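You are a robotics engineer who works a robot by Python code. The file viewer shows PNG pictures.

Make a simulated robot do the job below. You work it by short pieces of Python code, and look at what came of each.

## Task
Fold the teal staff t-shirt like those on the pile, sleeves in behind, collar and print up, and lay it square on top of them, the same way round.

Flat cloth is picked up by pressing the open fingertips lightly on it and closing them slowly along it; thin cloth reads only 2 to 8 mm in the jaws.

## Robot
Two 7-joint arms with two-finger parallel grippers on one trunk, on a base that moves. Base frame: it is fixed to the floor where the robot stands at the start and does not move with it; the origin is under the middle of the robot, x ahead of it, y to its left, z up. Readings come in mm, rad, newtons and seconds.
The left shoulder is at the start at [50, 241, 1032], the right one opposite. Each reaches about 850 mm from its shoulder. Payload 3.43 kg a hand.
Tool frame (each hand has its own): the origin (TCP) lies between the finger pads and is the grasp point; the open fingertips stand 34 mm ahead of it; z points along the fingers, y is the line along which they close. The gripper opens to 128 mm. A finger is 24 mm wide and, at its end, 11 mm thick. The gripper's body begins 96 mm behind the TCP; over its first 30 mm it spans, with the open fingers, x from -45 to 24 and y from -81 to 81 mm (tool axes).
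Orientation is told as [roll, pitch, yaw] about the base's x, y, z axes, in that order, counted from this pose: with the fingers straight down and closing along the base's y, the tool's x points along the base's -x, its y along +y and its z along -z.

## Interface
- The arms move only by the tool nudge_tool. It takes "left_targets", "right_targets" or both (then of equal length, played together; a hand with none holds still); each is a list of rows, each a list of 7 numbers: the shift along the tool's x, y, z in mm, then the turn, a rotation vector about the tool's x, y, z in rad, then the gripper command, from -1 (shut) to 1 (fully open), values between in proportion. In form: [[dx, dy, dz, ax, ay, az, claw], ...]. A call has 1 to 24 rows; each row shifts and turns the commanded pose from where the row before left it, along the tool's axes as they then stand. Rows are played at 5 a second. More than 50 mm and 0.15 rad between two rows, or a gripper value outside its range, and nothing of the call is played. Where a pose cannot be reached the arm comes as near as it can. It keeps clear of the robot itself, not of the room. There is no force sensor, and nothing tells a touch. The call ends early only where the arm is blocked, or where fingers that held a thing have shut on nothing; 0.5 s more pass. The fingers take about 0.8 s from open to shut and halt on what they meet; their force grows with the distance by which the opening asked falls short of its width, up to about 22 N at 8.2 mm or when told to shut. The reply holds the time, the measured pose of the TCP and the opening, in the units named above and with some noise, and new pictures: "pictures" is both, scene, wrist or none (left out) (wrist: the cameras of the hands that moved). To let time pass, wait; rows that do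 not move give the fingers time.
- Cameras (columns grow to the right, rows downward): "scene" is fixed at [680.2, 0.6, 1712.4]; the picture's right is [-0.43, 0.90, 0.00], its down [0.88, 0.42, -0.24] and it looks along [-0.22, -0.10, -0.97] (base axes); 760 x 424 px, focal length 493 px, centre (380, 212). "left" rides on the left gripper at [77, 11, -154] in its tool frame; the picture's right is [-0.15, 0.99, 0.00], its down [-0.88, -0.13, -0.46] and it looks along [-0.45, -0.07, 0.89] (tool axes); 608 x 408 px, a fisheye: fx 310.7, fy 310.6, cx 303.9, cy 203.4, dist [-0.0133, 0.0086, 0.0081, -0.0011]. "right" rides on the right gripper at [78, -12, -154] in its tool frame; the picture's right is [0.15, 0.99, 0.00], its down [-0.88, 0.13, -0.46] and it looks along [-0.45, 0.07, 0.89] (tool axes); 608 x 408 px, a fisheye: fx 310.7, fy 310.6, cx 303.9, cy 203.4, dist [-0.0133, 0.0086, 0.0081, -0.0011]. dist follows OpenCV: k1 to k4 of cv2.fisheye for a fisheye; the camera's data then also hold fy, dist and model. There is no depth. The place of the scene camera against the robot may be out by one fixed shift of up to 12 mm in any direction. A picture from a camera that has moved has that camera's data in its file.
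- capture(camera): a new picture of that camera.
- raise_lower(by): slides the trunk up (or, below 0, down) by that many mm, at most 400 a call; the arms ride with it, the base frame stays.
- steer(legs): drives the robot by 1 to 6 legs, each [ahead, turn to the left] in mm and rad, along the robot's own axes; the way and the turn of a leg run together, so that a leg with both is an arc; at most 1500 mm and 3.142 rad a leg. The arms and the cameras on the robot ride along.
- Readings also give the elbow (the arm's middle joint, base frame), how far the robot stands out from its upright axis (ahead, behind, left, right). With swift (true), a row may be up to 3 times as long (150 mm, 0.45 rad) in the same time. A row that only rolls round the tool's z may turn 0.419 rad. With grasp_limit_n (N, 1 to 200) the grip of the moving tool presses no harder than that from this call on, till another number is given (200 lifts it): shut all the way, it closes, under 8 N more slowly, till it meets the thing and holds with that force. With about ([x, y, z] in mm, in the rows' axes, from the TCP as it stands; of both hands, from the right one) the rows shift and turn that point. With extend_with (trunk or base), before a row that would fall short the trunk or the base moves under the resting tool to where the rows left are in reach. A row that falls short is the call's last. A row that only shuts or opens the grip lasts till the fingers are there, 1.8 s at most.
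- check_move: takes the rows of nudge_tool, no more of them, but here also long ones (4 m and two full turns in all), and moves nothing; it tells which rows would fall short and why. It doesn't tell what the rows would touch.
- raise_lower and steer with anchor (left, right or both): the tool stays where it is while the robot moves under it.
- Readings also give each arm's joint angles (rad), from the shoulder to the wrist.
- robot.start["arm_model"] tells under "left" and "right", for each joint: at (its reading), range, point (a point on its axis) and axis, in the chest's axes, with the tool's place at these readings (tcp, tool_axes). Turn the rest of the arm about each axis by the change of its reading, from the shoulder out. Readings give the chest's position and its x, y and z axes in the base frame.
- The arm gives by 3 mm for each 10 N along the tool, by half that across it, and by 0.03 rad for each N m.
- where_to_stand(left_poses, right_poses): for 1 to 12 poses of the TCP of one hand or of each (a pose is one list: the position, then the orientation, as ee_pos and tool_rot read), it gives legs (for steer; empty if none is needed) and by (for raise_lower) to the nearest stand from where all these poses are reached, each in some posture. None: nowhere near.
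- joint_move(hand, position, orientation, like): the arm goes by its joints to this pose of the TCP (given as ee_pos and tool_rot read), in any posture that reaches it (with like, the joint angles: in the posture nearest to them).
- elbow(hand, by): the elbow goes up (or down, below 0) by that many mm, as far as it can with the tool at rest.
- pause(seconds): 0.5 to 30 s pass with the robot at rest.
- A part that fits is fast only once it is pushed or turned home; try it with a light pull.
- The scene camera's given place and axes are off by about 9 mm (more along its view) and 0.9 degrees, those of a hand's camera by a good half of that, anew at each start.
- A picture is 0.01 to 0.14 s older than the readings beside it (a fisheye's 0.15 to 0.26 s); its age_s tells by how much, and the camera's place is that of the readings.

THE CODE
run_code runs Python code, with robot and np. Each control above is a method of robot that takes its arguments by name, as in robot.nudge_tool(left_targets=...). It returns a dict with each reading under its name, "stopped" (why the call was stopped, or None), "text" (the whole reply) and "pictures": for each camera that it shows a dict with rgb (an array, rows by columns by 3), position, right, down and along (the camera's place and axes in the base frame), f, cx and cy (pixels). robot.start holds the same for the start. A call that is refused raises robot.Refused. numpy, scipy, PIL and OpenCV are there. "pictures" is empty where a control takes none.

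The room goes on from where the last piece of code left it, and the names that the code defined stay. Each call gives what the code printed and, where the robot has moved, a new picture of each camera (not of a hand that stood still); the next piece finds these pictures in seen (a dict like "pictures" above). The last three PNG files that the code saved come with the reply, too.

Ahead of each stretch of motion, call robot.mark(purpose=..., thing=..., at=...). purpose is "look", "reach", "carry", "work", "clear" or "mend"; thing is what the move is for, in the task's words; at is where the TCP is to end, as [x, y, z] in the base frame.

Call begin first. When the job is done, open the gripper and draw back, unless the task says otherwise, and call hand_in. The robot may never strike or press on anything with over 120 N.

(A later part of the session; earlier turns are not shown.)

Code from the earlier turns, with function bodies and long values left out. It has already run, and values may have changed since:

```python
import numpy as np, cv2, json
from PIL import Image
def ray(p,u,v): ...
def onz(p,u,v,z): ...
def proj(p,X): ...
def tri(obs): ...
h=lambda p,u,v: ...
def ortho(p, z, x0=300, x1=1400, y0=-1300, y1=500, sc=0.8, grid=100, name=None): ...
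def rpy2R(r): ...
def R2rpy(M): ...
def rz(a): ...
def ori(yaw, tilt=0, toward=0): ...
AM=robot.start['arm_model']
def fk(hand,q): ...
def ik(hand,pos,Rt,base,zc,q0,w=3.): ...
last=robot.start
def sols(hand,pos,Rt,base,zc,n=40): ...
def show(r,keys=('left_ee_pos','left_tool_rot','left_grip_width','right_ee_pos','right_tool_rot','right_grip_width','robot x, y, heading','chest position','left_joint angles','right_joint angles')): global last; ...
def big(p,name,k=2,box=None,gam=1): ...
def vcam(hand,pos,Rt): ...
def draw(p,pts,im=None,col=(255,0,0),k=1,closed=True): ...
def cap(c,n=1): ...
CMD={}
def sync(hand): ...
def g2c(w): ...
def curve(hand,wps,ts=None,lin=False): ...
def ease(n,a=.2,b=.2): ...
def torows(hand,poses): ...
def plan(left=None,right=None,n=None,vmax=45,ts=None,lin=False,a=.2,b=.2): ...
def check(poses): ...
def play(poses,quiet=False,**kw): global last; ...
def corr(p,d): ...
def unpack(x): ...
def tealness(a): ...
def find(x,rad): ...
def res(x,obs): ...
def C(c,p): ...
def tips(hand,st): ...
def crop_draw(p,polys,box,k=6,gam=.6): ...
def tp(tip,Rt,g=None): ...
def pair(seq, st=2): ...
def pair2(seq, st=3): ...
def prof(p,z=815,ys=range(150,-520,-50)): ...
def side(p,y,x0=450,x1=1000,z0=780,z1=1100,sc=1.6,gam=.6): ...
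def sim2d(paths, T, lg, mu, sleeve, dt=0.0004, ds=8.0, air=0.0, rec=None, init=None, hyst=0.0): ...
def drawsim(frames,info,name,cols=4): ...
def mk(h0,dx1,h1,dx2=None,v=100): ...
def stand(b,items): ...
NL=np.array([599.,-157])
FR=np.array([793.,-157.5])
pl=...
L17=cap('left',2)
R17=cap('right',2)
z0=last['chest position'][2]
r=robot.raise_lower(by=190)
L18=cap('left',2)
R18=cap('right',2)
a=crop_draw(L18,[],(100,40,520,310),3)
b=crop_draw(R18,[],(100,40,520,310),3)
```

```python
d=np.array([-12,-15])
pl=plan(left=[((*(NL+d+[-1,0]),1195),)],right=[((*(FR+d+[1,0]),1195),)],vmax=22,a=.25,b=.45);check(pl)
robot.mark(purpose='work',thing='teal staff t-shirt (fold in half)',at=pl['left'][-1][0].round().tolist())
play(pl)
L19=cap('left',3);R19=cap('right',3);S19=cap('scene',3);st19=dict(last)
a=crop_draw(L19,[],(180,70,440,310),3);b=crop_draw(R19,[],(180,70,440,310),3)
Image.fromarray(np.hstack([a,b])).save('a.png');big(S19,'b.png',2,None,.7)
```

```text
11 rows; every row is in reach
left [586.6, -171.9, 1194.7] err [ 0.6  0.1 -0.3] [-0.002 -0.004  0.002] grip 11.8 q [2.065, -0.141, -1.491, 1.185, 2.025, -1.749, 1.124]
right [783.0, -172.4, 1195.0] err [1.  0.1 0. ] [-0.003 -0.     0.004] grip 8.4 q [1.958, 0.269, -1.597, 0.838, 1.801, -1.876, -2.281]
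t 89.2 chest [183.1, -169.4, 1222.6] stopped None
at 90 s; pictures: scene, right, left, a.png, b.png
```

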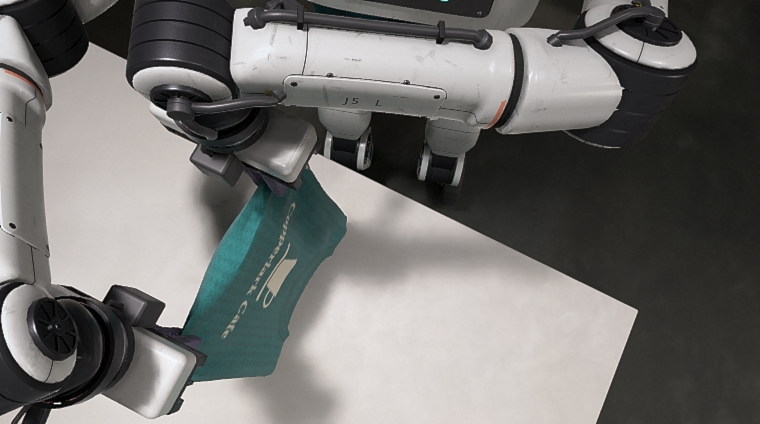

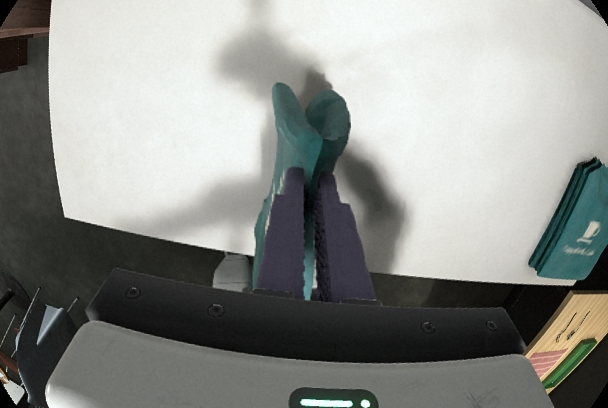

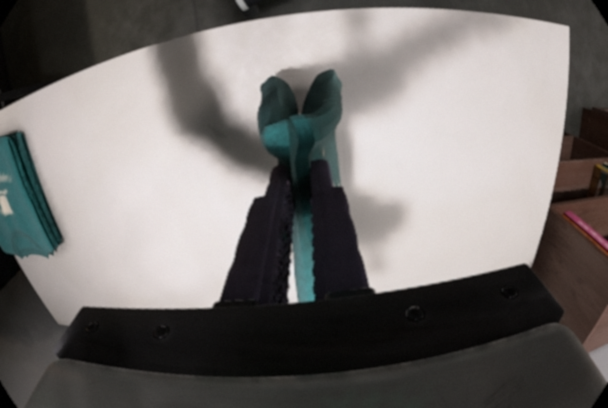

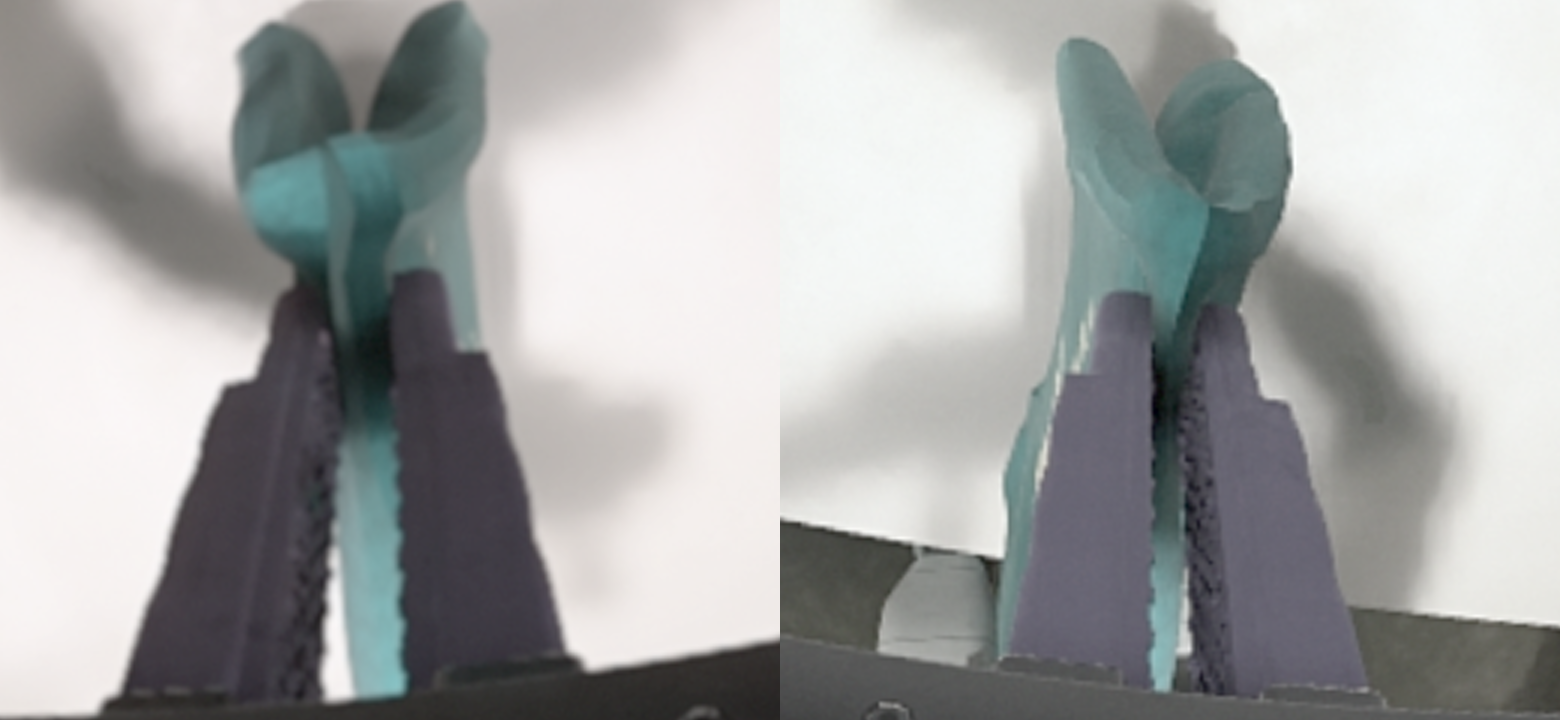

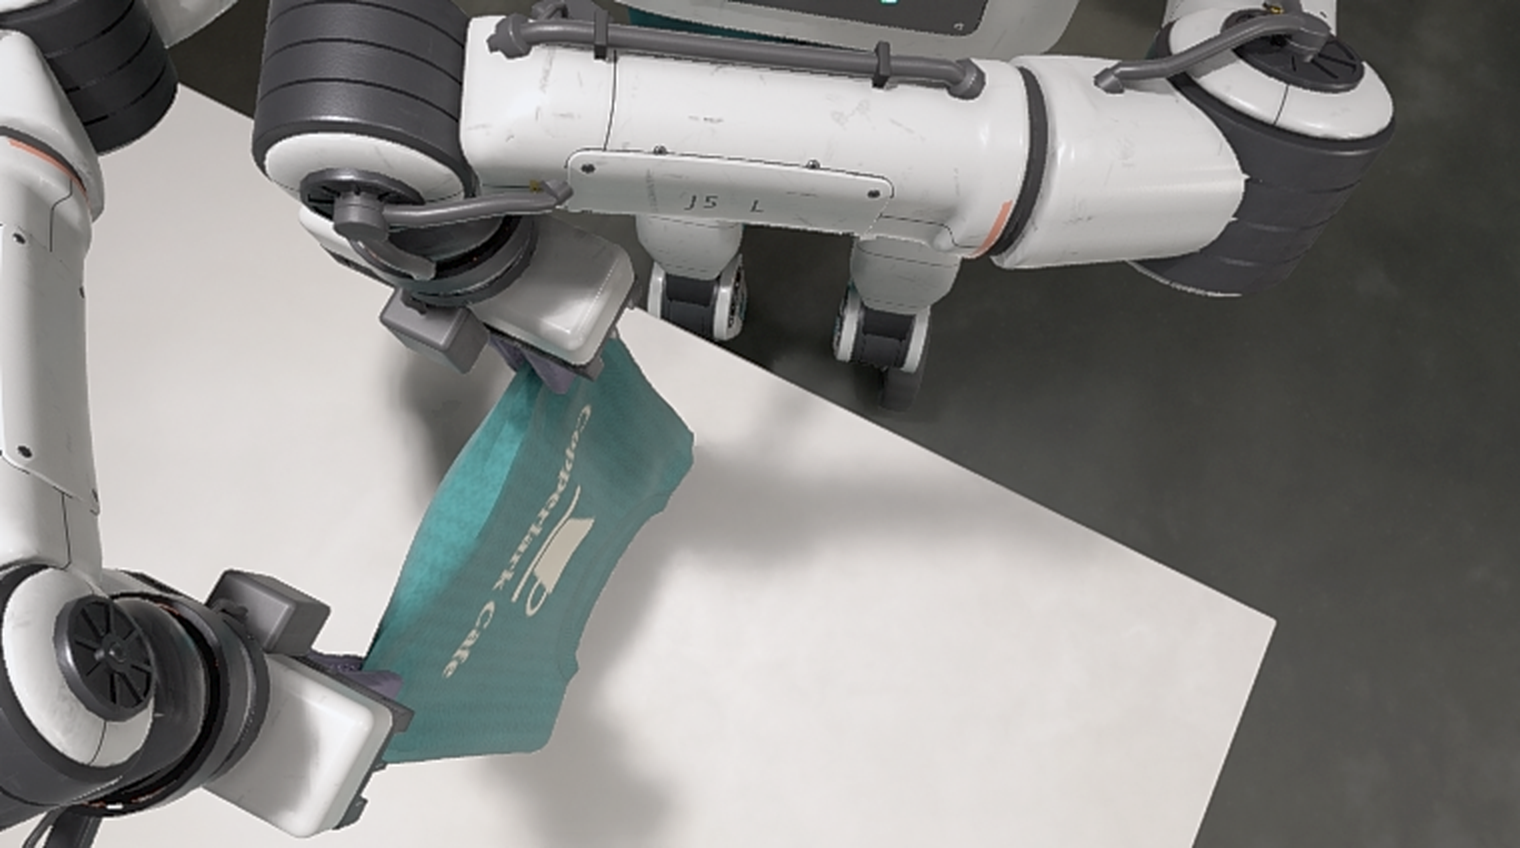

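```python
Sc=C('scene',S19);Rc=C('right',R19);Lc=C('left',L19)
def ysl(p,y,x0=480,x1=920,z0=780,z1=1230,sc=1.8): return side(p,y,x0,x1,z0,z1,sc,.7)
Image.fromarray(np.hstack([ysl(Sc,-140),ysl(Sc,-125)])).save('a.png')
print('top half near corner',tri([(Sc,346,219),(Lc,333,71)]),'far',tri([(Sc,272,374),(Rc,279,83)]))
for nm,p,u,v in(('hem near',Lc,272,77),('hem far',Rc,330,90),('hem far out',Rc,350,120),('hem near out',Lc,259,90)): print(nm,[onz(p,u,v,z).round(0) for z in(865,950,1030)])
a=crop_draw(R18,[],(490,200,608,408),5,.7);b=crop_draw(R19,[],(490,140,608,408),5,.7)
Image.fromarray(np.hstack([np.pad(a,((300,0),(0,0),(0,0))),b])).save('b.png')
a=ortho(Rc,852,x0=400,x1=900,y0=-1200,y1=-780,sc=1.8,grid=50);b=ortho(Lc,852,x0=400,x1=900,y0=-1200,y1=-780,sc=1.8,grid=50)
Image.fromarray(np.hstack([a,b])).save('c.png')
for z in(700,800,900): print(z,onz(Rc,570,292,z).round(),onz(Rc,524,352,z).round(),onz(C('right',R18),540,386,z).round(),onz(C('right',R18),603,324,z).round())
```

```text
top half near corner (array([ 538.3, -122.6,  876.7]), [0.2, 0.2]) far (array([ 818.3, -122.9,  850. ]), [3.1, 3.1])
hem near [array([ 535., -214.,  865.]), array([ 531., -205.,  950.]), array([ 527., -195., 1030.])]
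hem far [array([ 819., -206.,  865.]), array([ 827., -198.,  950.]), array([ 836., -190., 1030.])]
hem far out [array([ 776., -247.,  865.]), array([ 792., -231.,  950.]), array([ 807., -217., 1030.])]
hem near out [array([ 551., -238.,  865.]), array([ 544., -224.,  950.]), array([ 538., -210., 1030.])]
700 [  282. -1389.   700.] [ -112. -1388.   700.] [ -187. -1463.   700.] [  246. -1530.   700.]
800 [  372. -1201.   800.] [   38. -1200.   800.] [   31. -1192.   800.] [  376. -1246.   800.]
900 [  461. -1013.   900.] [  187. -1012.   900.] [ 250. -922.  900.] [ 505. -961.  900.]
at 90 s; pictures: a.png, b.png, c.png
```

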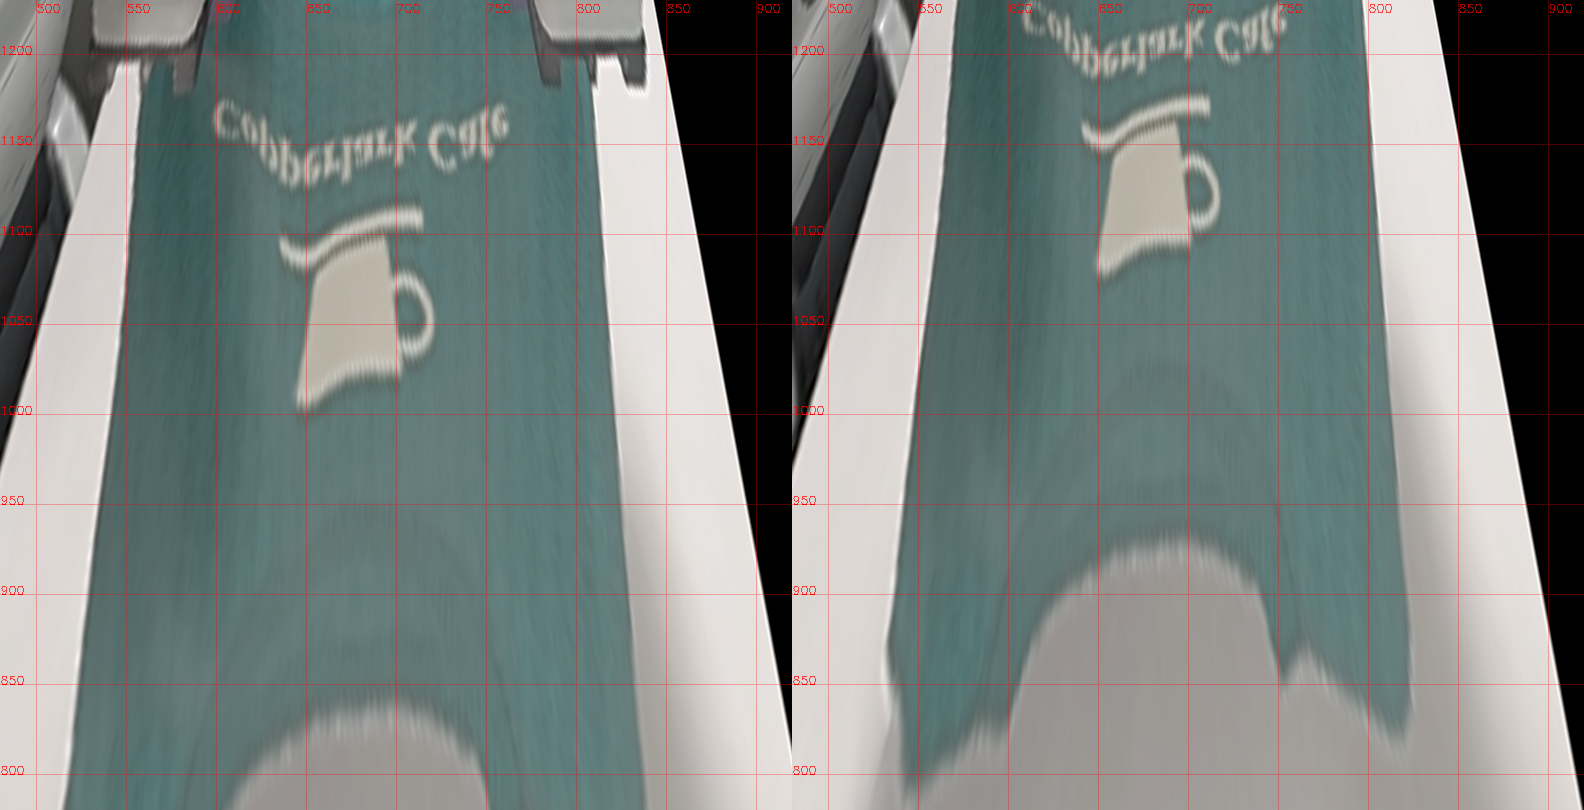

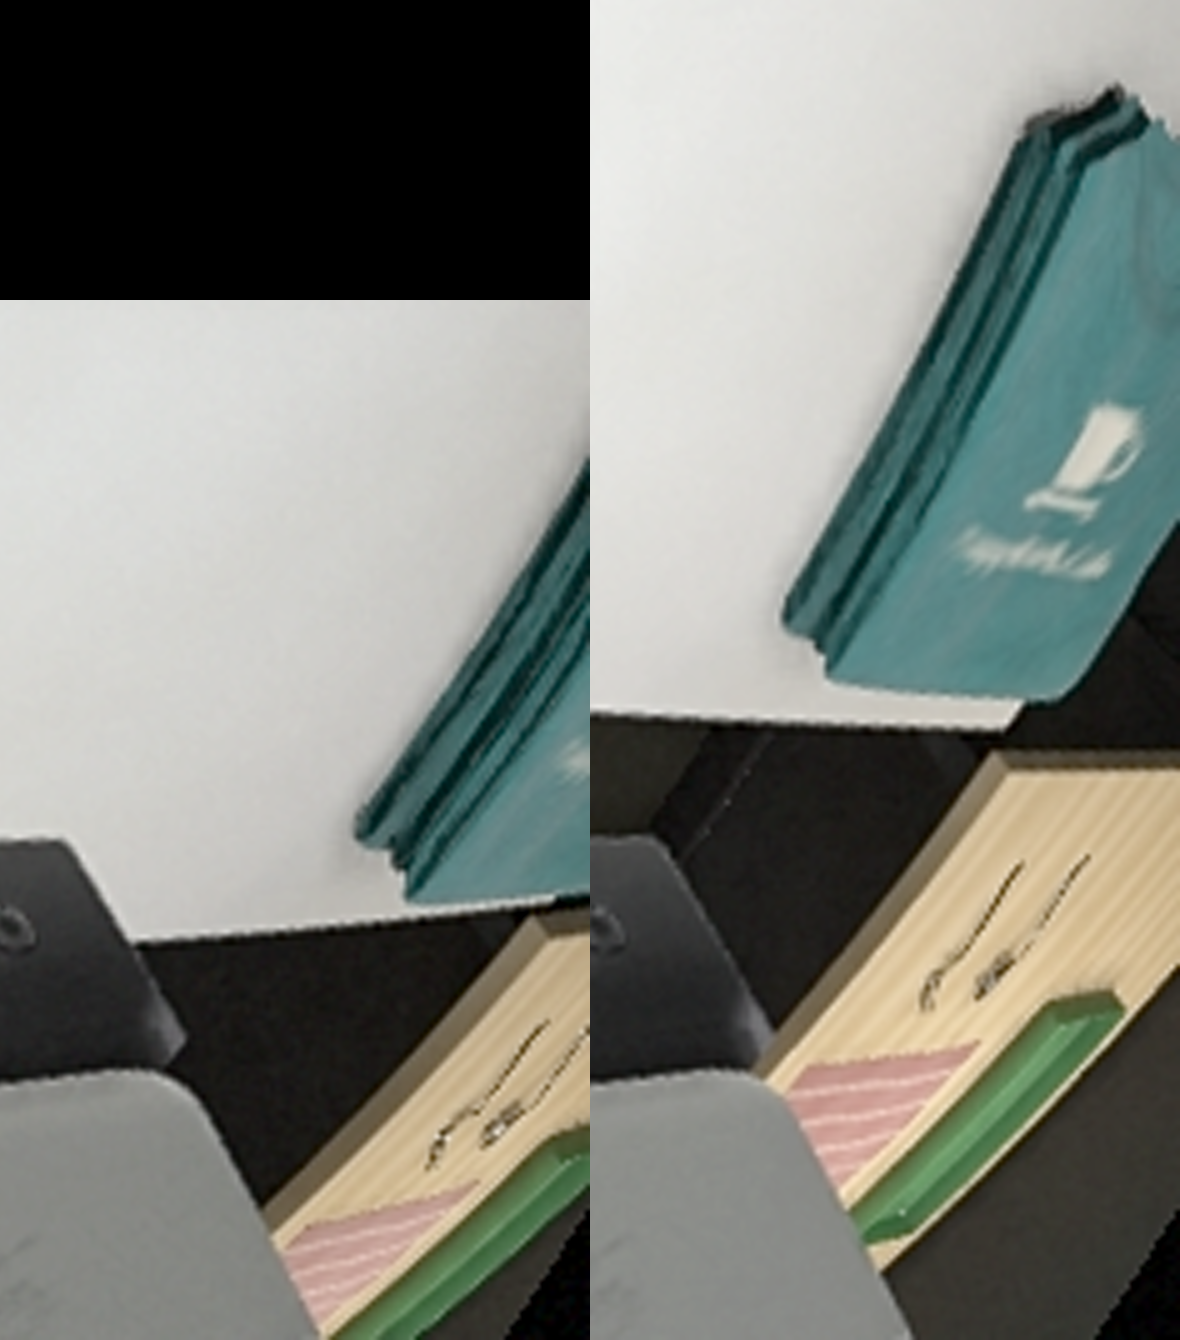

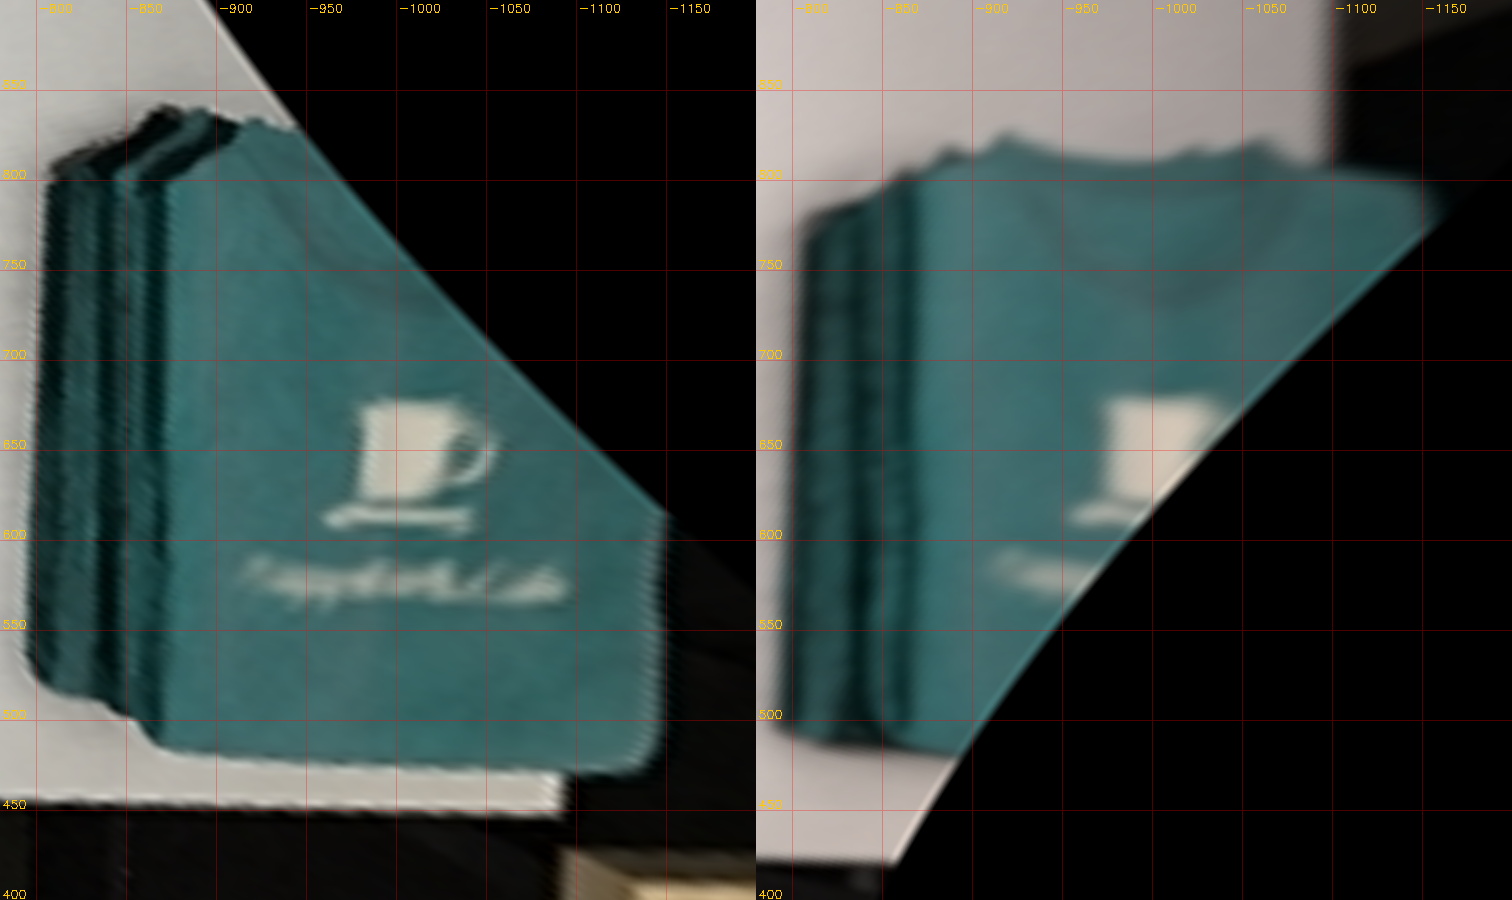

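```python
PY=-1.8; ZP=852.; SEP=98.5
def pile_pair(seq,dy=0,yaw=None,sep=None):
    l=[];r_=[]; yaw=PY if yaw is None else yaw; Uq=rz(np.radians(yaw)); sep=sep or SEP
    for s in seq:
        xx,hh,tl=s[:3]; g=s[3] if len(s)>3 else None
        c=np.array([xx,-1007+dy+(xx-640)*np.tan(np.radians(PY)),ZP+hh])
        l.append(tp(c+Uq@[0,sep,0],ori(-90+yaw,tl,yaw),g)); r_.append(tp(c-Uq@[0,sep,0],ori(90+yaw,tl,yaw),g))
    return dict(left=l,right=r_)
def bodygap(b,zc,p):
    v=rz(b[2]).T@(p-np.array([b[0],b[1],zc])); lo=np.array([-150,-165,-270]);hi=np.array([162,165,200])
    return np.linalg.norm(np.maximum(0,np.maximum(lo-v,v-hi)))
seq=[(900,345,55),(895,283,55),(790,280,50),(640,150,42),(493,20,35)]
W=pile_pair(seq)
for zc in(1222,1130):
 for b in[(60,-900,-.15),(100,-900,-.15),(100,-900,-.3),(100,-830,-.2),(100,-830,-.35),(140,-830,-.25),(140,-760,-.35),(140,-760,-.2),(100,-940,-.1),(140,-900,-.1)]:
    ql=np.array([1.9,.3,-1.6,1.2,1.5,-1.3,-1]);qr=np.array([1.9,.5,-1.6,1.2,1.5,-1.3,-1]);E=[];Mg=[];G=[]
    for i in range(len(seq)):
        ql,e1,pl_=ik('left',*W['left'][i][:2],b,zc,ql);qr,e2,pr_=ik('right',*W['right'][i][:2],b,zc,qr);rg=np.array(AM['left']['range'])
        E.append(max(e1,e2));Mg.append(min(np.minimum(q-rg[:,0],rg[:,1]-q).min() for q in(ql,qr)))
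    G=[bodygap(b,zc,W[k][-1][0]-236*W[k][-1][1][:,2]) for k in W]
    print(zc,b,np.round(E),np.round(Mg,2),np.round(G),ql.round(1),qr.round(1))
```

```text
1222 (60, -900, -0.15) [5. 0. 0. 0. 0.] [0.12 0.41 0.68 0.61 0.25] [116. 139.] [ 1.6  0.3 -2.   2.1  0.8 -1.5  0.6] [ 1.5  0.7 -2.   2.3  0.6 -1.3  0.1]
1222 (100, -900, -0.15) [0. 0. 0. 0. 0.] [0.54 0.59 0.73 0.45 0.12] [ 76. 100.] [ 1.5  0.2 -2.   2.2  0.7 -1.6  0.7] [ 1.4  0.8 -2.   2.4  0.5 -1.4  0.2]
1222 (100, -900, -0.3) [3. 0. 0. 0. 0.] [0.14 0.29 0.62 0.37 0.19] [ 68. 121.] [ 1.4  0.4 -2.   2.3  0.7 -1.8  0.7] [ 1.5  0.6 -2.   2.3  0.6 -1.3  0.1]
1222 (100, -830, -0.2) [0. 0. 0. 0. 0.] [0.38 0.43 0.59 0.49 0.15] [ 88. 131.] [ 1.5  0.  -2.   2.   0.9 -1.6  0.7] [ 1.4  1.  -2.   2.4  0.5 -1.2 -0.1]
1222 (100, -830, -0.35) [11.  0.  0.  0.  0.] [0.11 0.11 0.6  0.43 0.27] [ 88. 150.] [ 1.5  0.2 -2.   2.1  0.8 -1.7  0.8] [ 1.4  0.8 -1.9  2.2  0.6 -1.1 -0.2]
1222 (140, -830, -0.25) [0. 0. 0. 0. 0.] [0.58 0.61 0.57 0.38 0.06] [ 50. 103.] [ 1.5  0.  -2.   2.1  0.8 -1.7  0.8] [ 1.4  1.  -2.   2.5  0.4 -1.2 -0.1]
1222 (140, -760, -0.35) [0. 0. 0. 0. 0.] [0.5  0.53 0.54 0.39 0.19] [ 75. 160.] [ 1.5 -0.1 -2.   1.9  1.  -1.7  0.9] [ 1.4  1.1 -1.9  2.3  0.6 -1.  -0.4]
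1222 (140, -760, -0.2) [0. 0. 0. 0. 0.] [0.18 0.25 0.38 0.36 0.08] [ 63. 158.] [ 1.6 -0.2 -2.   1.8  1.  -1.6  0.8] [ 1.4  1.4 -2.   2.4  0.5 -1.  -0.3]
1222 (100, -940, -0.1) [0. 0. 0. 0. 0.] [0.58 0.63 0.76 0.43 0.12] [74. 88.] [ 1.5  0.3 -2.   2.3  0.7 -1.6  0.6] [ 1.4  0.6 -2.   2.4  0.5 -1.5  0.3]
1222 (140, -900, -0.1) [ 0.  0.  0.  0. 13.] [0.56 0.59 0.66 0.25 0.02] [38. 53.] [ 1.5  0.1 -2.   2.3  0.7 -1.7  0.7] [ 1.4  0.8 -2.   2.5  0.4 -1.5  0.2]
1130 (60, -900, -0.15) [23.  6.  0.  0.  0.] [0.1  0.1  0.64 0.63 0.15] [116. 139.] [ 1.8  0.3 -1.9  2.2  1.1 -1.5  0.6] [ 1.7  0.8 -1.9  2.4  0.9 -1.3  0. ]
1130 (100, -900, -0.15) [0. 0. 0. 0. 2.] [0.37 0.53 0.69 0.47 0.02] [ 76. 100.] [ 1.8  0.2 -1.9  2.3  1.1 -1.6  0.7] [ 1.8  0.8 -1.9  2.5  0.9 -1.4  0.1]
1130 (100, -900, -0.3) [21.  4.  0.  0.  0.] [0.1  0.1  0.58 0.4  0.08] [ 68. 121.] [ 1.7  0.4 -1.9  2.4  1.1 -1.7  0.8] [ 1.7  0.6 -1.9  2.4  0.9 -1.3  0.1]
1130 (100, -830, -0.2) [4. 0. 0. 0. 0.] [0.13 0.35 0.55 0.51 0.04] [ 88. 131.] [ 1.9  0.  -1.9  2.1  1.2 -1.5  0.7] [ 1.7  1.1 -1.9  2.5  0.8 -1.2 -0.2]
1130 (100, -830, -0.35) [29. 13.  0.  0.  0.] [0.1  0.1  0.56 0.42 0.17] [ 88. 150.] [ 1.8  0.2 -1.9  2.2  1.1 -1.7  0.8] [ 1.7  0.8 -1.9  2.3  0.9 -1.2 -0.2]
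1130 (140, -830, -0.25) [ 0.  0.  0.  0. 16.] [0.48 0.56 0.55 0.41 0.02] [ 50. 103.] [ 1.8  0.  -1.8  2.2  1.2 -1.7  0.9] [ 1.7  1.  -1.9  2.5  0.9 -1.2 -0.2]
1130 (140, -760, -0.35) [7. 0. 0. 0. 0.] [0.12 0.48 0.52 0.39 0.09] [ 75. 160.] [ 1.8 -0.1 -1.8  2.   1.3 -1.7  0.9] [ 1.7  1.2 -1.9  2.4  0.9 -1.1 -0.5]
1130 (140, -760, -0.2) [ 9.  0.  0.  0. 11.] [0.02 0.16 0.35 0.39 0.02] [ 63. 158.] [ 1.9 -0.2 -1.8  1.9  1.3 -1.6  0.8] [ 1.7  1.4 -1.9  2.5  1.  -1.1 -0.5]
1130 (100, -940, -0.1) [0. 0. 0. 0. 1.] [0.45 0.56 0.72 0.46 0.02] [74. 88.] [ 1.8  0.3 -1.9  2.4  1.  -1.6  0.6] [ 1.8  0.7 -1.9  2.5  0.9 -1.5  0.3]
1130 (140, -900, -0.1) [ 0.  0.  0.  0. 38.] [0.46 0.54 0.63 0.28 0.02] [38. 53.] [ 1.8  0.1 -1.9  2.4  1.1 -1.7  0.8] [ 1.8  0.8 -1.9  2.5  1.  -1.5  0.2]
at 90 s; pictures: none, as the robot has not moved
```

```python
def rigid(c0,y0,t0,c1,y1,t1,n=12,sep=SEP,zfirst=1.):
    l=[];r_=[]
    for s in np.linspace(0,1,n+1)[1:]:
        c=np.array(c0,float)+(np.array(c1)-np.array(c0))*np.array([s,s,s**zfirst]); yw=y0+(y1-y0)*s; tl=t0+(t1-t0)*s; Uq=rz(np.radians(yw))
        l.append(tp(c+Uq@[0,sep,0],ori(-90+yw,tl,yw))); r_.append(tp(c-Uq@[0,sep,0],ori(90+yw,tl,yw)))
    return dict(left=l,right=r_,ts=np.linspace(0,1,n+1))
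def tipc(): return np.mean([CMD[k][0]+34*CMD[k][1][:,2] for k in CMD],0)
c0=tipc();print(c0)
hd=0.265;c1=np.r_[np.array([183,-169.4])+490*np.array([np.cos(hd),np.sin(hd)]),1220]
pl=plan(**rigid(c0,90,0,c1,np.degrees(hd),45),n=18,a=.35,b=.35);check(pl)
for hand in('left','right'):
    q=np.array(last[hand+'_joint angles'])
    for p_ in pl[hand][::3]+pl[hand][-1:]:
        q,e,_=ik(hand,p_[0],p_[1],(183,-169.4,hd),1222.6,q);print(hand,round(e,1),q.round(2))
```

```text
[ 684.   -172.25 1161.  ]
18 rows; every row is in reach
left 0.0 [ 2.07 -0.14 -1.49  1.18  2.02 -1.76  1.1 ]
left 0.0 [ 2.09 -0.11 -1.5   1.22  2.   -1.83  0.95]
left 0.0 [ 2.13 -0.03 -1.51  1.37  1.91 -1.89  0.69]
left 0.0 [ 2.17  0.13 -1.52  1.61  1.76 -1.87  0.42]
left 0.0 [ 2.19  0.35 -1.52  1.89  1.58 -1.77  0.16]
left 0.0 [ 2.17  0.53 -1.51  2.05  1.44 -1.65 -0.03]
left 0.0 [ 2.16  0.58 -1.51  2.08  1.41 -1.61 -0.08]
right 0.0 [ 1.96  0.28 -1.59  0.85  1.81 -1.87 -2.25]
right 0.0 [ 1.96  0.37 -1.56  0.97  1.84 -1.81 -2.06]
right 0.1 [ 1.98  0.56 -1.52  1.28  1.86 -1.66 -1.65]
right 0.1 [ 2.02  0.72 -1.5   1.64  1.76 -1.49 -1.14]
right 0.1 [ 2.1   0.73 -1.5   1.94  1.56 -1.47 -0.57]
right 0.0 [ 2.16  0.63 -1.52  2.06  1.44 -1.56 -0.18]
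right 0.0 [ 2.18  0.59 -1.53  2.08  1.41 -1.59 -0.08]
at 90 s; pictures: scene
```

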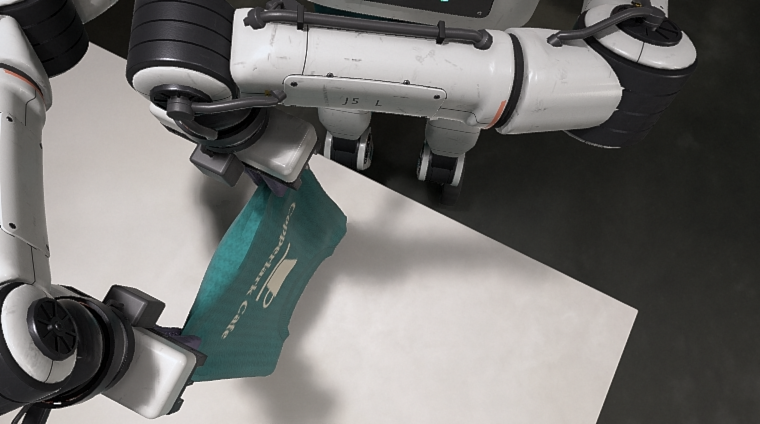

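```python
robot.mark(purpose='carry',thing='folded t-shirt to the pile',at=[480,-904,895])
play(pl)
L20=cap('left',3);R20=cap('right',3);S20=cap('scene',3)
a=crop_draw(L20,[],(60,20,400,320),3,.55);b=crop_draw(R20,[],(220,40,560,340),3,.55)
Image.fromarray(a).save('a.png');Image.fromarray(b).save('b.png')
```

```text
left [607.1, 47.8, 1243.7] err [ 0.2  0.1 -0.3] [-0.001 -0.004  0.001] grip 10.6 q [2.248, 0.586, -1.602, 2.082, 1.443, -1.532, -0.072]
right [659.2, -142.7, 1243.8] err [ 0.7 -0.3 -0.2] [0.002 0.001 0.005] grip 8.0 q [2.238, 0.593, -1.592, 2.08, 1.443, -1.538, -0.082]
t 94.3 chest [183.0, -169.5, 1222.1] stopped None
at 95 s; pictures: scene, right, left, a.png, b.png
```

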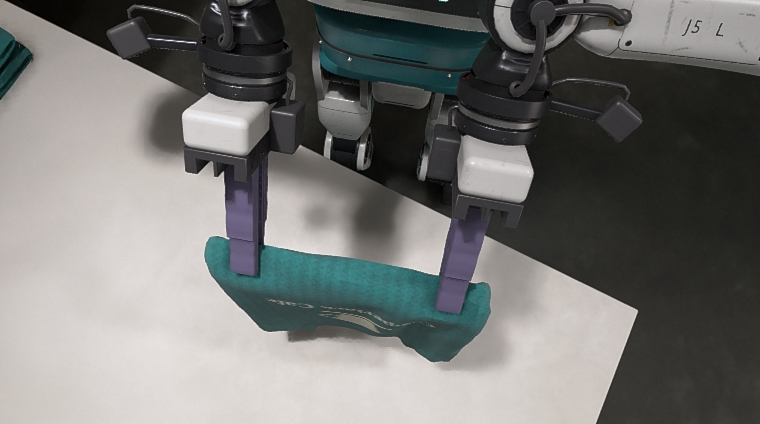

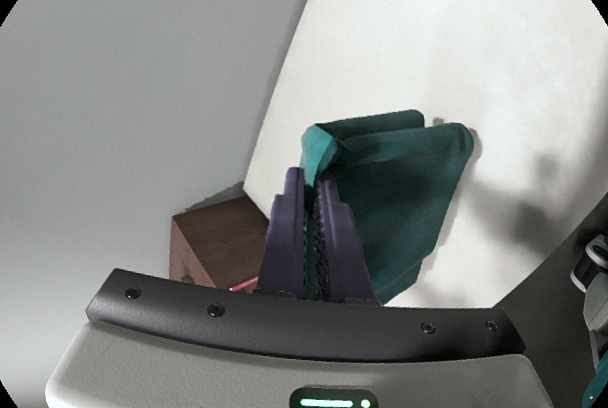

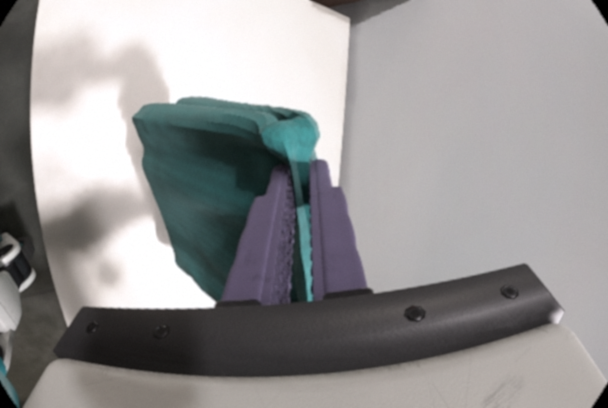

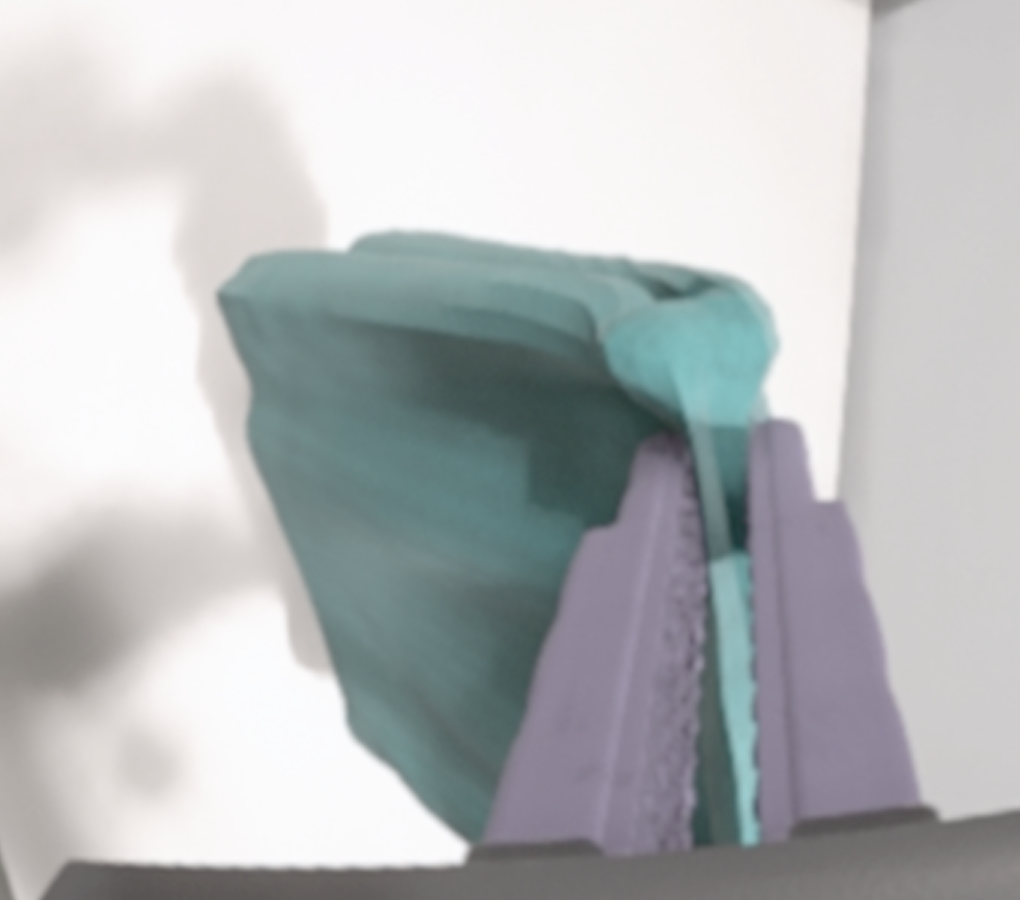

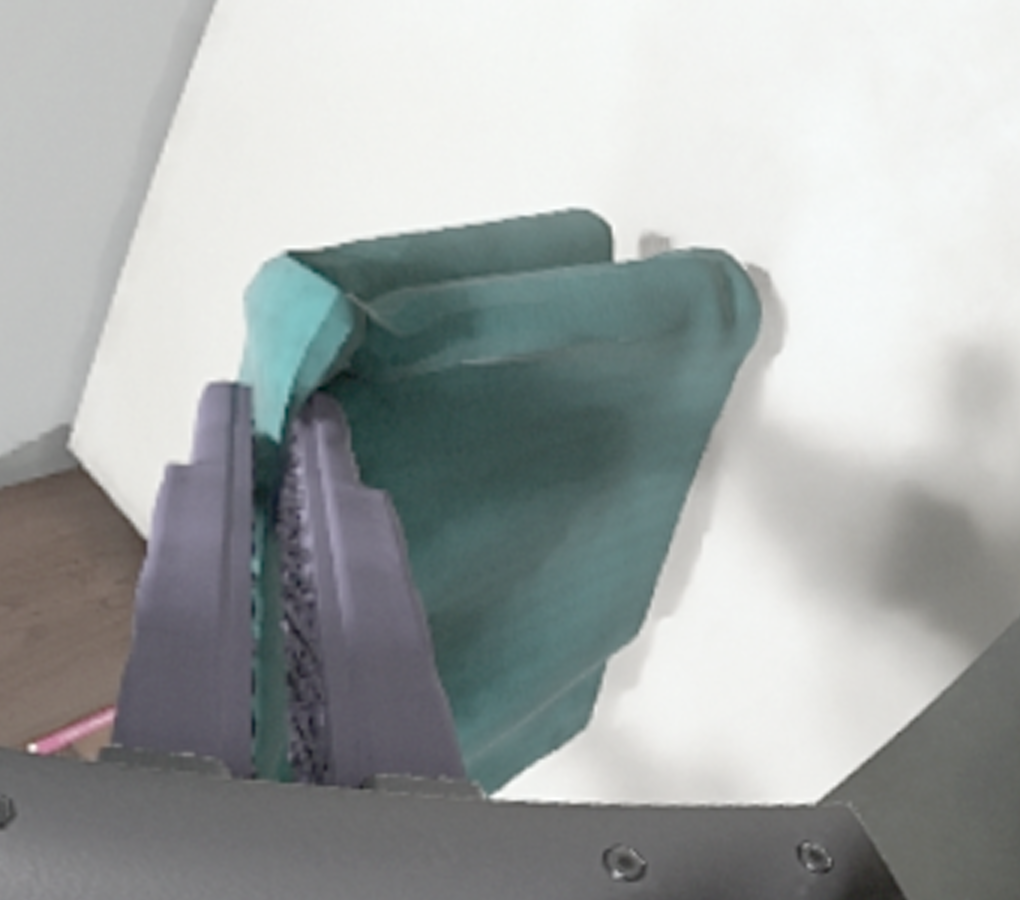

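```python
def legs_to(b,goal,Rr):
    th=-1.8
    for i in range(30):
        d=np.array(goal[:2])-np.array(b[:2])-Rr*np.array([np.sin(goal[2])-np.sin(th),-np.cos(goal[2])+np.cos(th)]); th=np.arctan2(d[1],d[0])
    return [[0,float(th-b[2])],[float(np.linalg.norm(d)),0],[float(Rr*(goal[2]-th)),float(goal[2]-th)]]
GOAL=(95,-835,-.22)
lg_=legs_to((183,-169.4,.265),GOAL,90);print(lg_)
r=robot.steer(legs=lg_[:1]);show(r)
```

```text
[[0, -2.10888106450197], [574.7958604243753, 0], [146.1492958051773, 1.6238810645019701]]
t 100.4 stopped: None
  left_ee_pos [168.1, -645.5, 1244.0]
  left_tool_rot [0.785, -0.003, 2.897]
  left_grip_width 9.9
  right_ee_pos [-23.7, -599.2, 1243.7]
  right_tool_rot [-0.785, 0.0, -0.239]
  right_grip_width 7.6
  robot x, y, heading [181.9, -168.1, -1.807]
  chest position [182.7, -169.6, 1222.1]
  left_joint angles [2.246, 0.59, -1.6, 2.082, 1.447, -1.531, -0.077]
  right_joint angles [2.238, 0.588, -1.592, 2.08, 1.443, -1.545, -0.075]
at 101 s; pictures: scene, right, left
```

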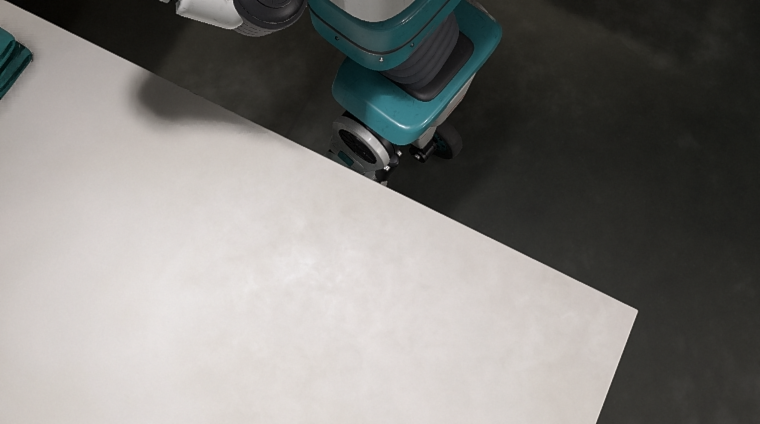

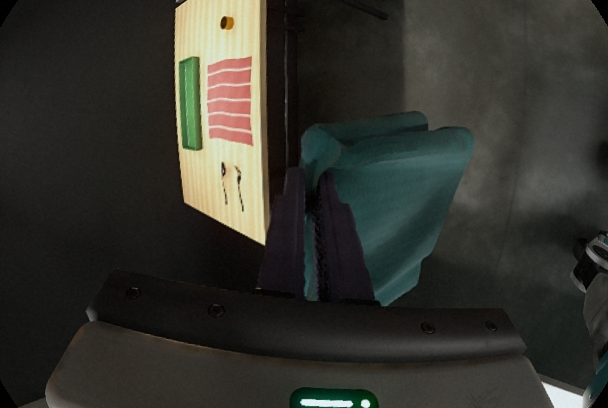

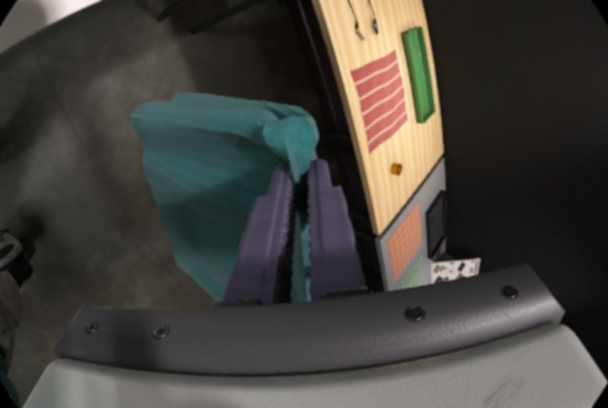

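```python
Rc=C('right',seen['right']);Lc=C('left',seen['left'])
print(tri([(Rc,227,23),(Lc,397,169)]),tri([(Rc,251,146),(Lc,351,71)]))
t_=tri([(Rc,227,23),(Lc,397,169)])[0]
if t_[2]<860:
    robot.mark(purpose='carry',thing='folded t-shirt to the pile',at=[480,-904,895])
    r=robot.steer(legs=[[595,0],[111,1.60]]);show(r)
    sync('left');sync('right')
```

```text
(array([ -383. , -1375. ,   814.8]), [1.6, 1.6]) (array([   35.2, -1265.9,   805.5]), [1.7, 1.7])
t 108.4 stopped: None
  left_ee_pos [571.1, -851.8, 1243.7]
  left_tool_rot [0.785, 0.0, -1.787]
  left_grip_width 9.5
  right_ee_pos [529.2, -1044.2, 1243.3]
  right_tool_rot [-0.784, -0.003, 1.358]
  right_grip_width 7.6
  robot x, y, heading [95.7, -846.9, -0.217]
  chest position [95.0, -847.3, 1222.1]
  left_joint angles [2.246, 0.585, -1.6, 2.079, 1.447, -1.536, -0.073]
  right_joint angles [2.234, 0.593, -1.59, 2.08, 1.443, -1.541, -0.08]
at 109 s; pictures: scene, right, left
```

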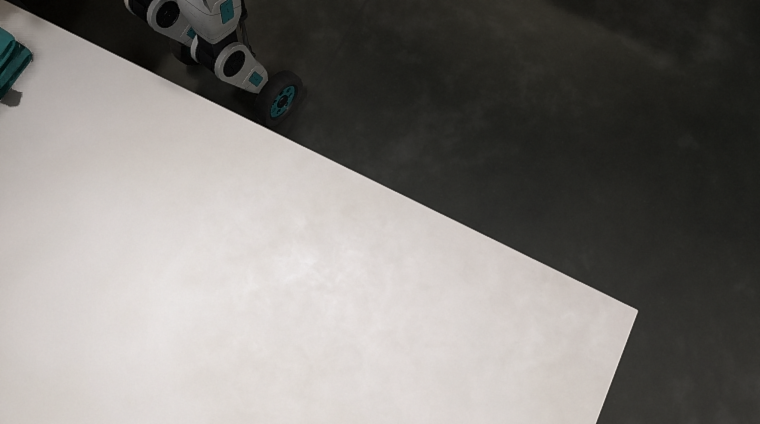

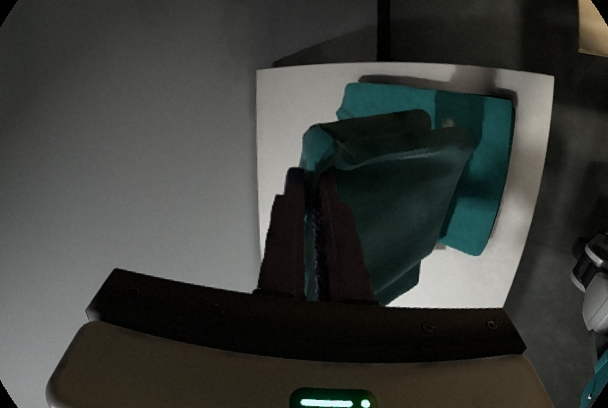

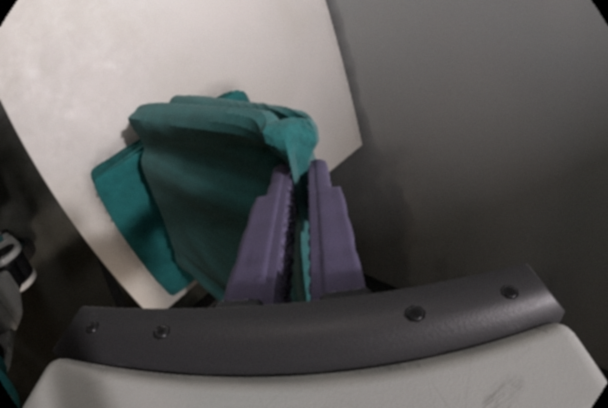

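```python
L21=cap('left',3);R21=cap('right',3);Rc=C('right',R21);Lc=C('left',L21)
def gm(p,g=.6): q=dict(p);q['rgb']=(255*(p['rgb']/255.)**g).astype(np.uint8);return q
a=ortho(gm(Rc),850,x0=380,x1=900,y0=-1220,y1=-780,sc=1.7,grid=50);b=ortho(gm(Lc),850,x0=380,x1=900,y0=-1220,y1=-780,sc=1.7,grid=50)
Image.fromarray(np.hstack([a,b])).save('a.png')
# hanging shape, in the hands' own frame
c0=tipc();Uq=rz(-.217)
def epi(p,u,v,hs): return [np.round(Uq.T@(onz(p,u,v,c0[2]-h_)-c0)) for h_ in hs]
print(c0)
for nm,p,u,v in(('L hem corner',Lc,131,118),('L hem outer',Lc,147,104),('L top corner',Lc,174,98),('R hem corner',Rc,474,142),('R hem outer',Rc,460,125),('R top corner',Rc,424,111)): print(nm,epi(p,u,v,(280,305,330)))
Rc0=C('right',R20);Lc0=C('left',L20);c20=np.r_[np.array([183,-169.4])+490*np.array([np.cos(.265),np.sin(.265)]),1220]
for nm,o in(('kinkA',[(Rc0,432,252),(Lc0,143,147)]),('kinkB',[(Rc0,416,282),(Lc0,133,118)]),('kinkC',[(Rc0,474,142),(Lc0,215,301)]),('top R',[(Rc0,421,110),(C('scene',S20),265,331)]),('top L',[(Lc0,178,99),(C('scene',S20),447,360)])):
    X,e=tri(o);print(nm,(rz(.265).T@(X-c20)).round(),e)
big(R21,'b.png',3,(250,50,570,320),.5);big(L21,'c.png',3,(60,60,380,320),.6)
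```

```text
[ 573.62714472 -953.07759071 1219.436843  ]
L hem corner [array([ -31.,  148., -280.]), array([ -26.,  146., -305.]), array([ -21.,  145., -330.])]
L hem outer [array([  -5.,  159., -280.]), array([   2.,  158., -305.]), array([   9.,  157., -330.])]
L top corner [array([  36.,  156., -280.]), array([  45.,  155., -305.]), array([  54.,  154., -330.])]
R hem corner [array([ -37., -122., -280.]), array([ -32., -118., -305.]), array([ -27., -114., -330.])]
R hem outer [array([ -11., -137., -280.]), array([  -4., -134., -305.]), array([   3., -131., -330.])]
R top corner [array([  47., -138., -280.]), array([  57., -135., -305.]), array([  67., -133., -330.])]
kinkA [ -16.   95. -340.] [4.9, 4.9]
kinkB [ -23.  145. -307.] [1.2, 1.2]
kinkC [ -35. -131. -216.] [14.2, 14.2]
top R [  71. -136. -322.] [0.9, 0.9]
top L [  63.  152. -328.] [3.1, 3.1]
at 113 s; pictures: a.png, b.png, c.png
```

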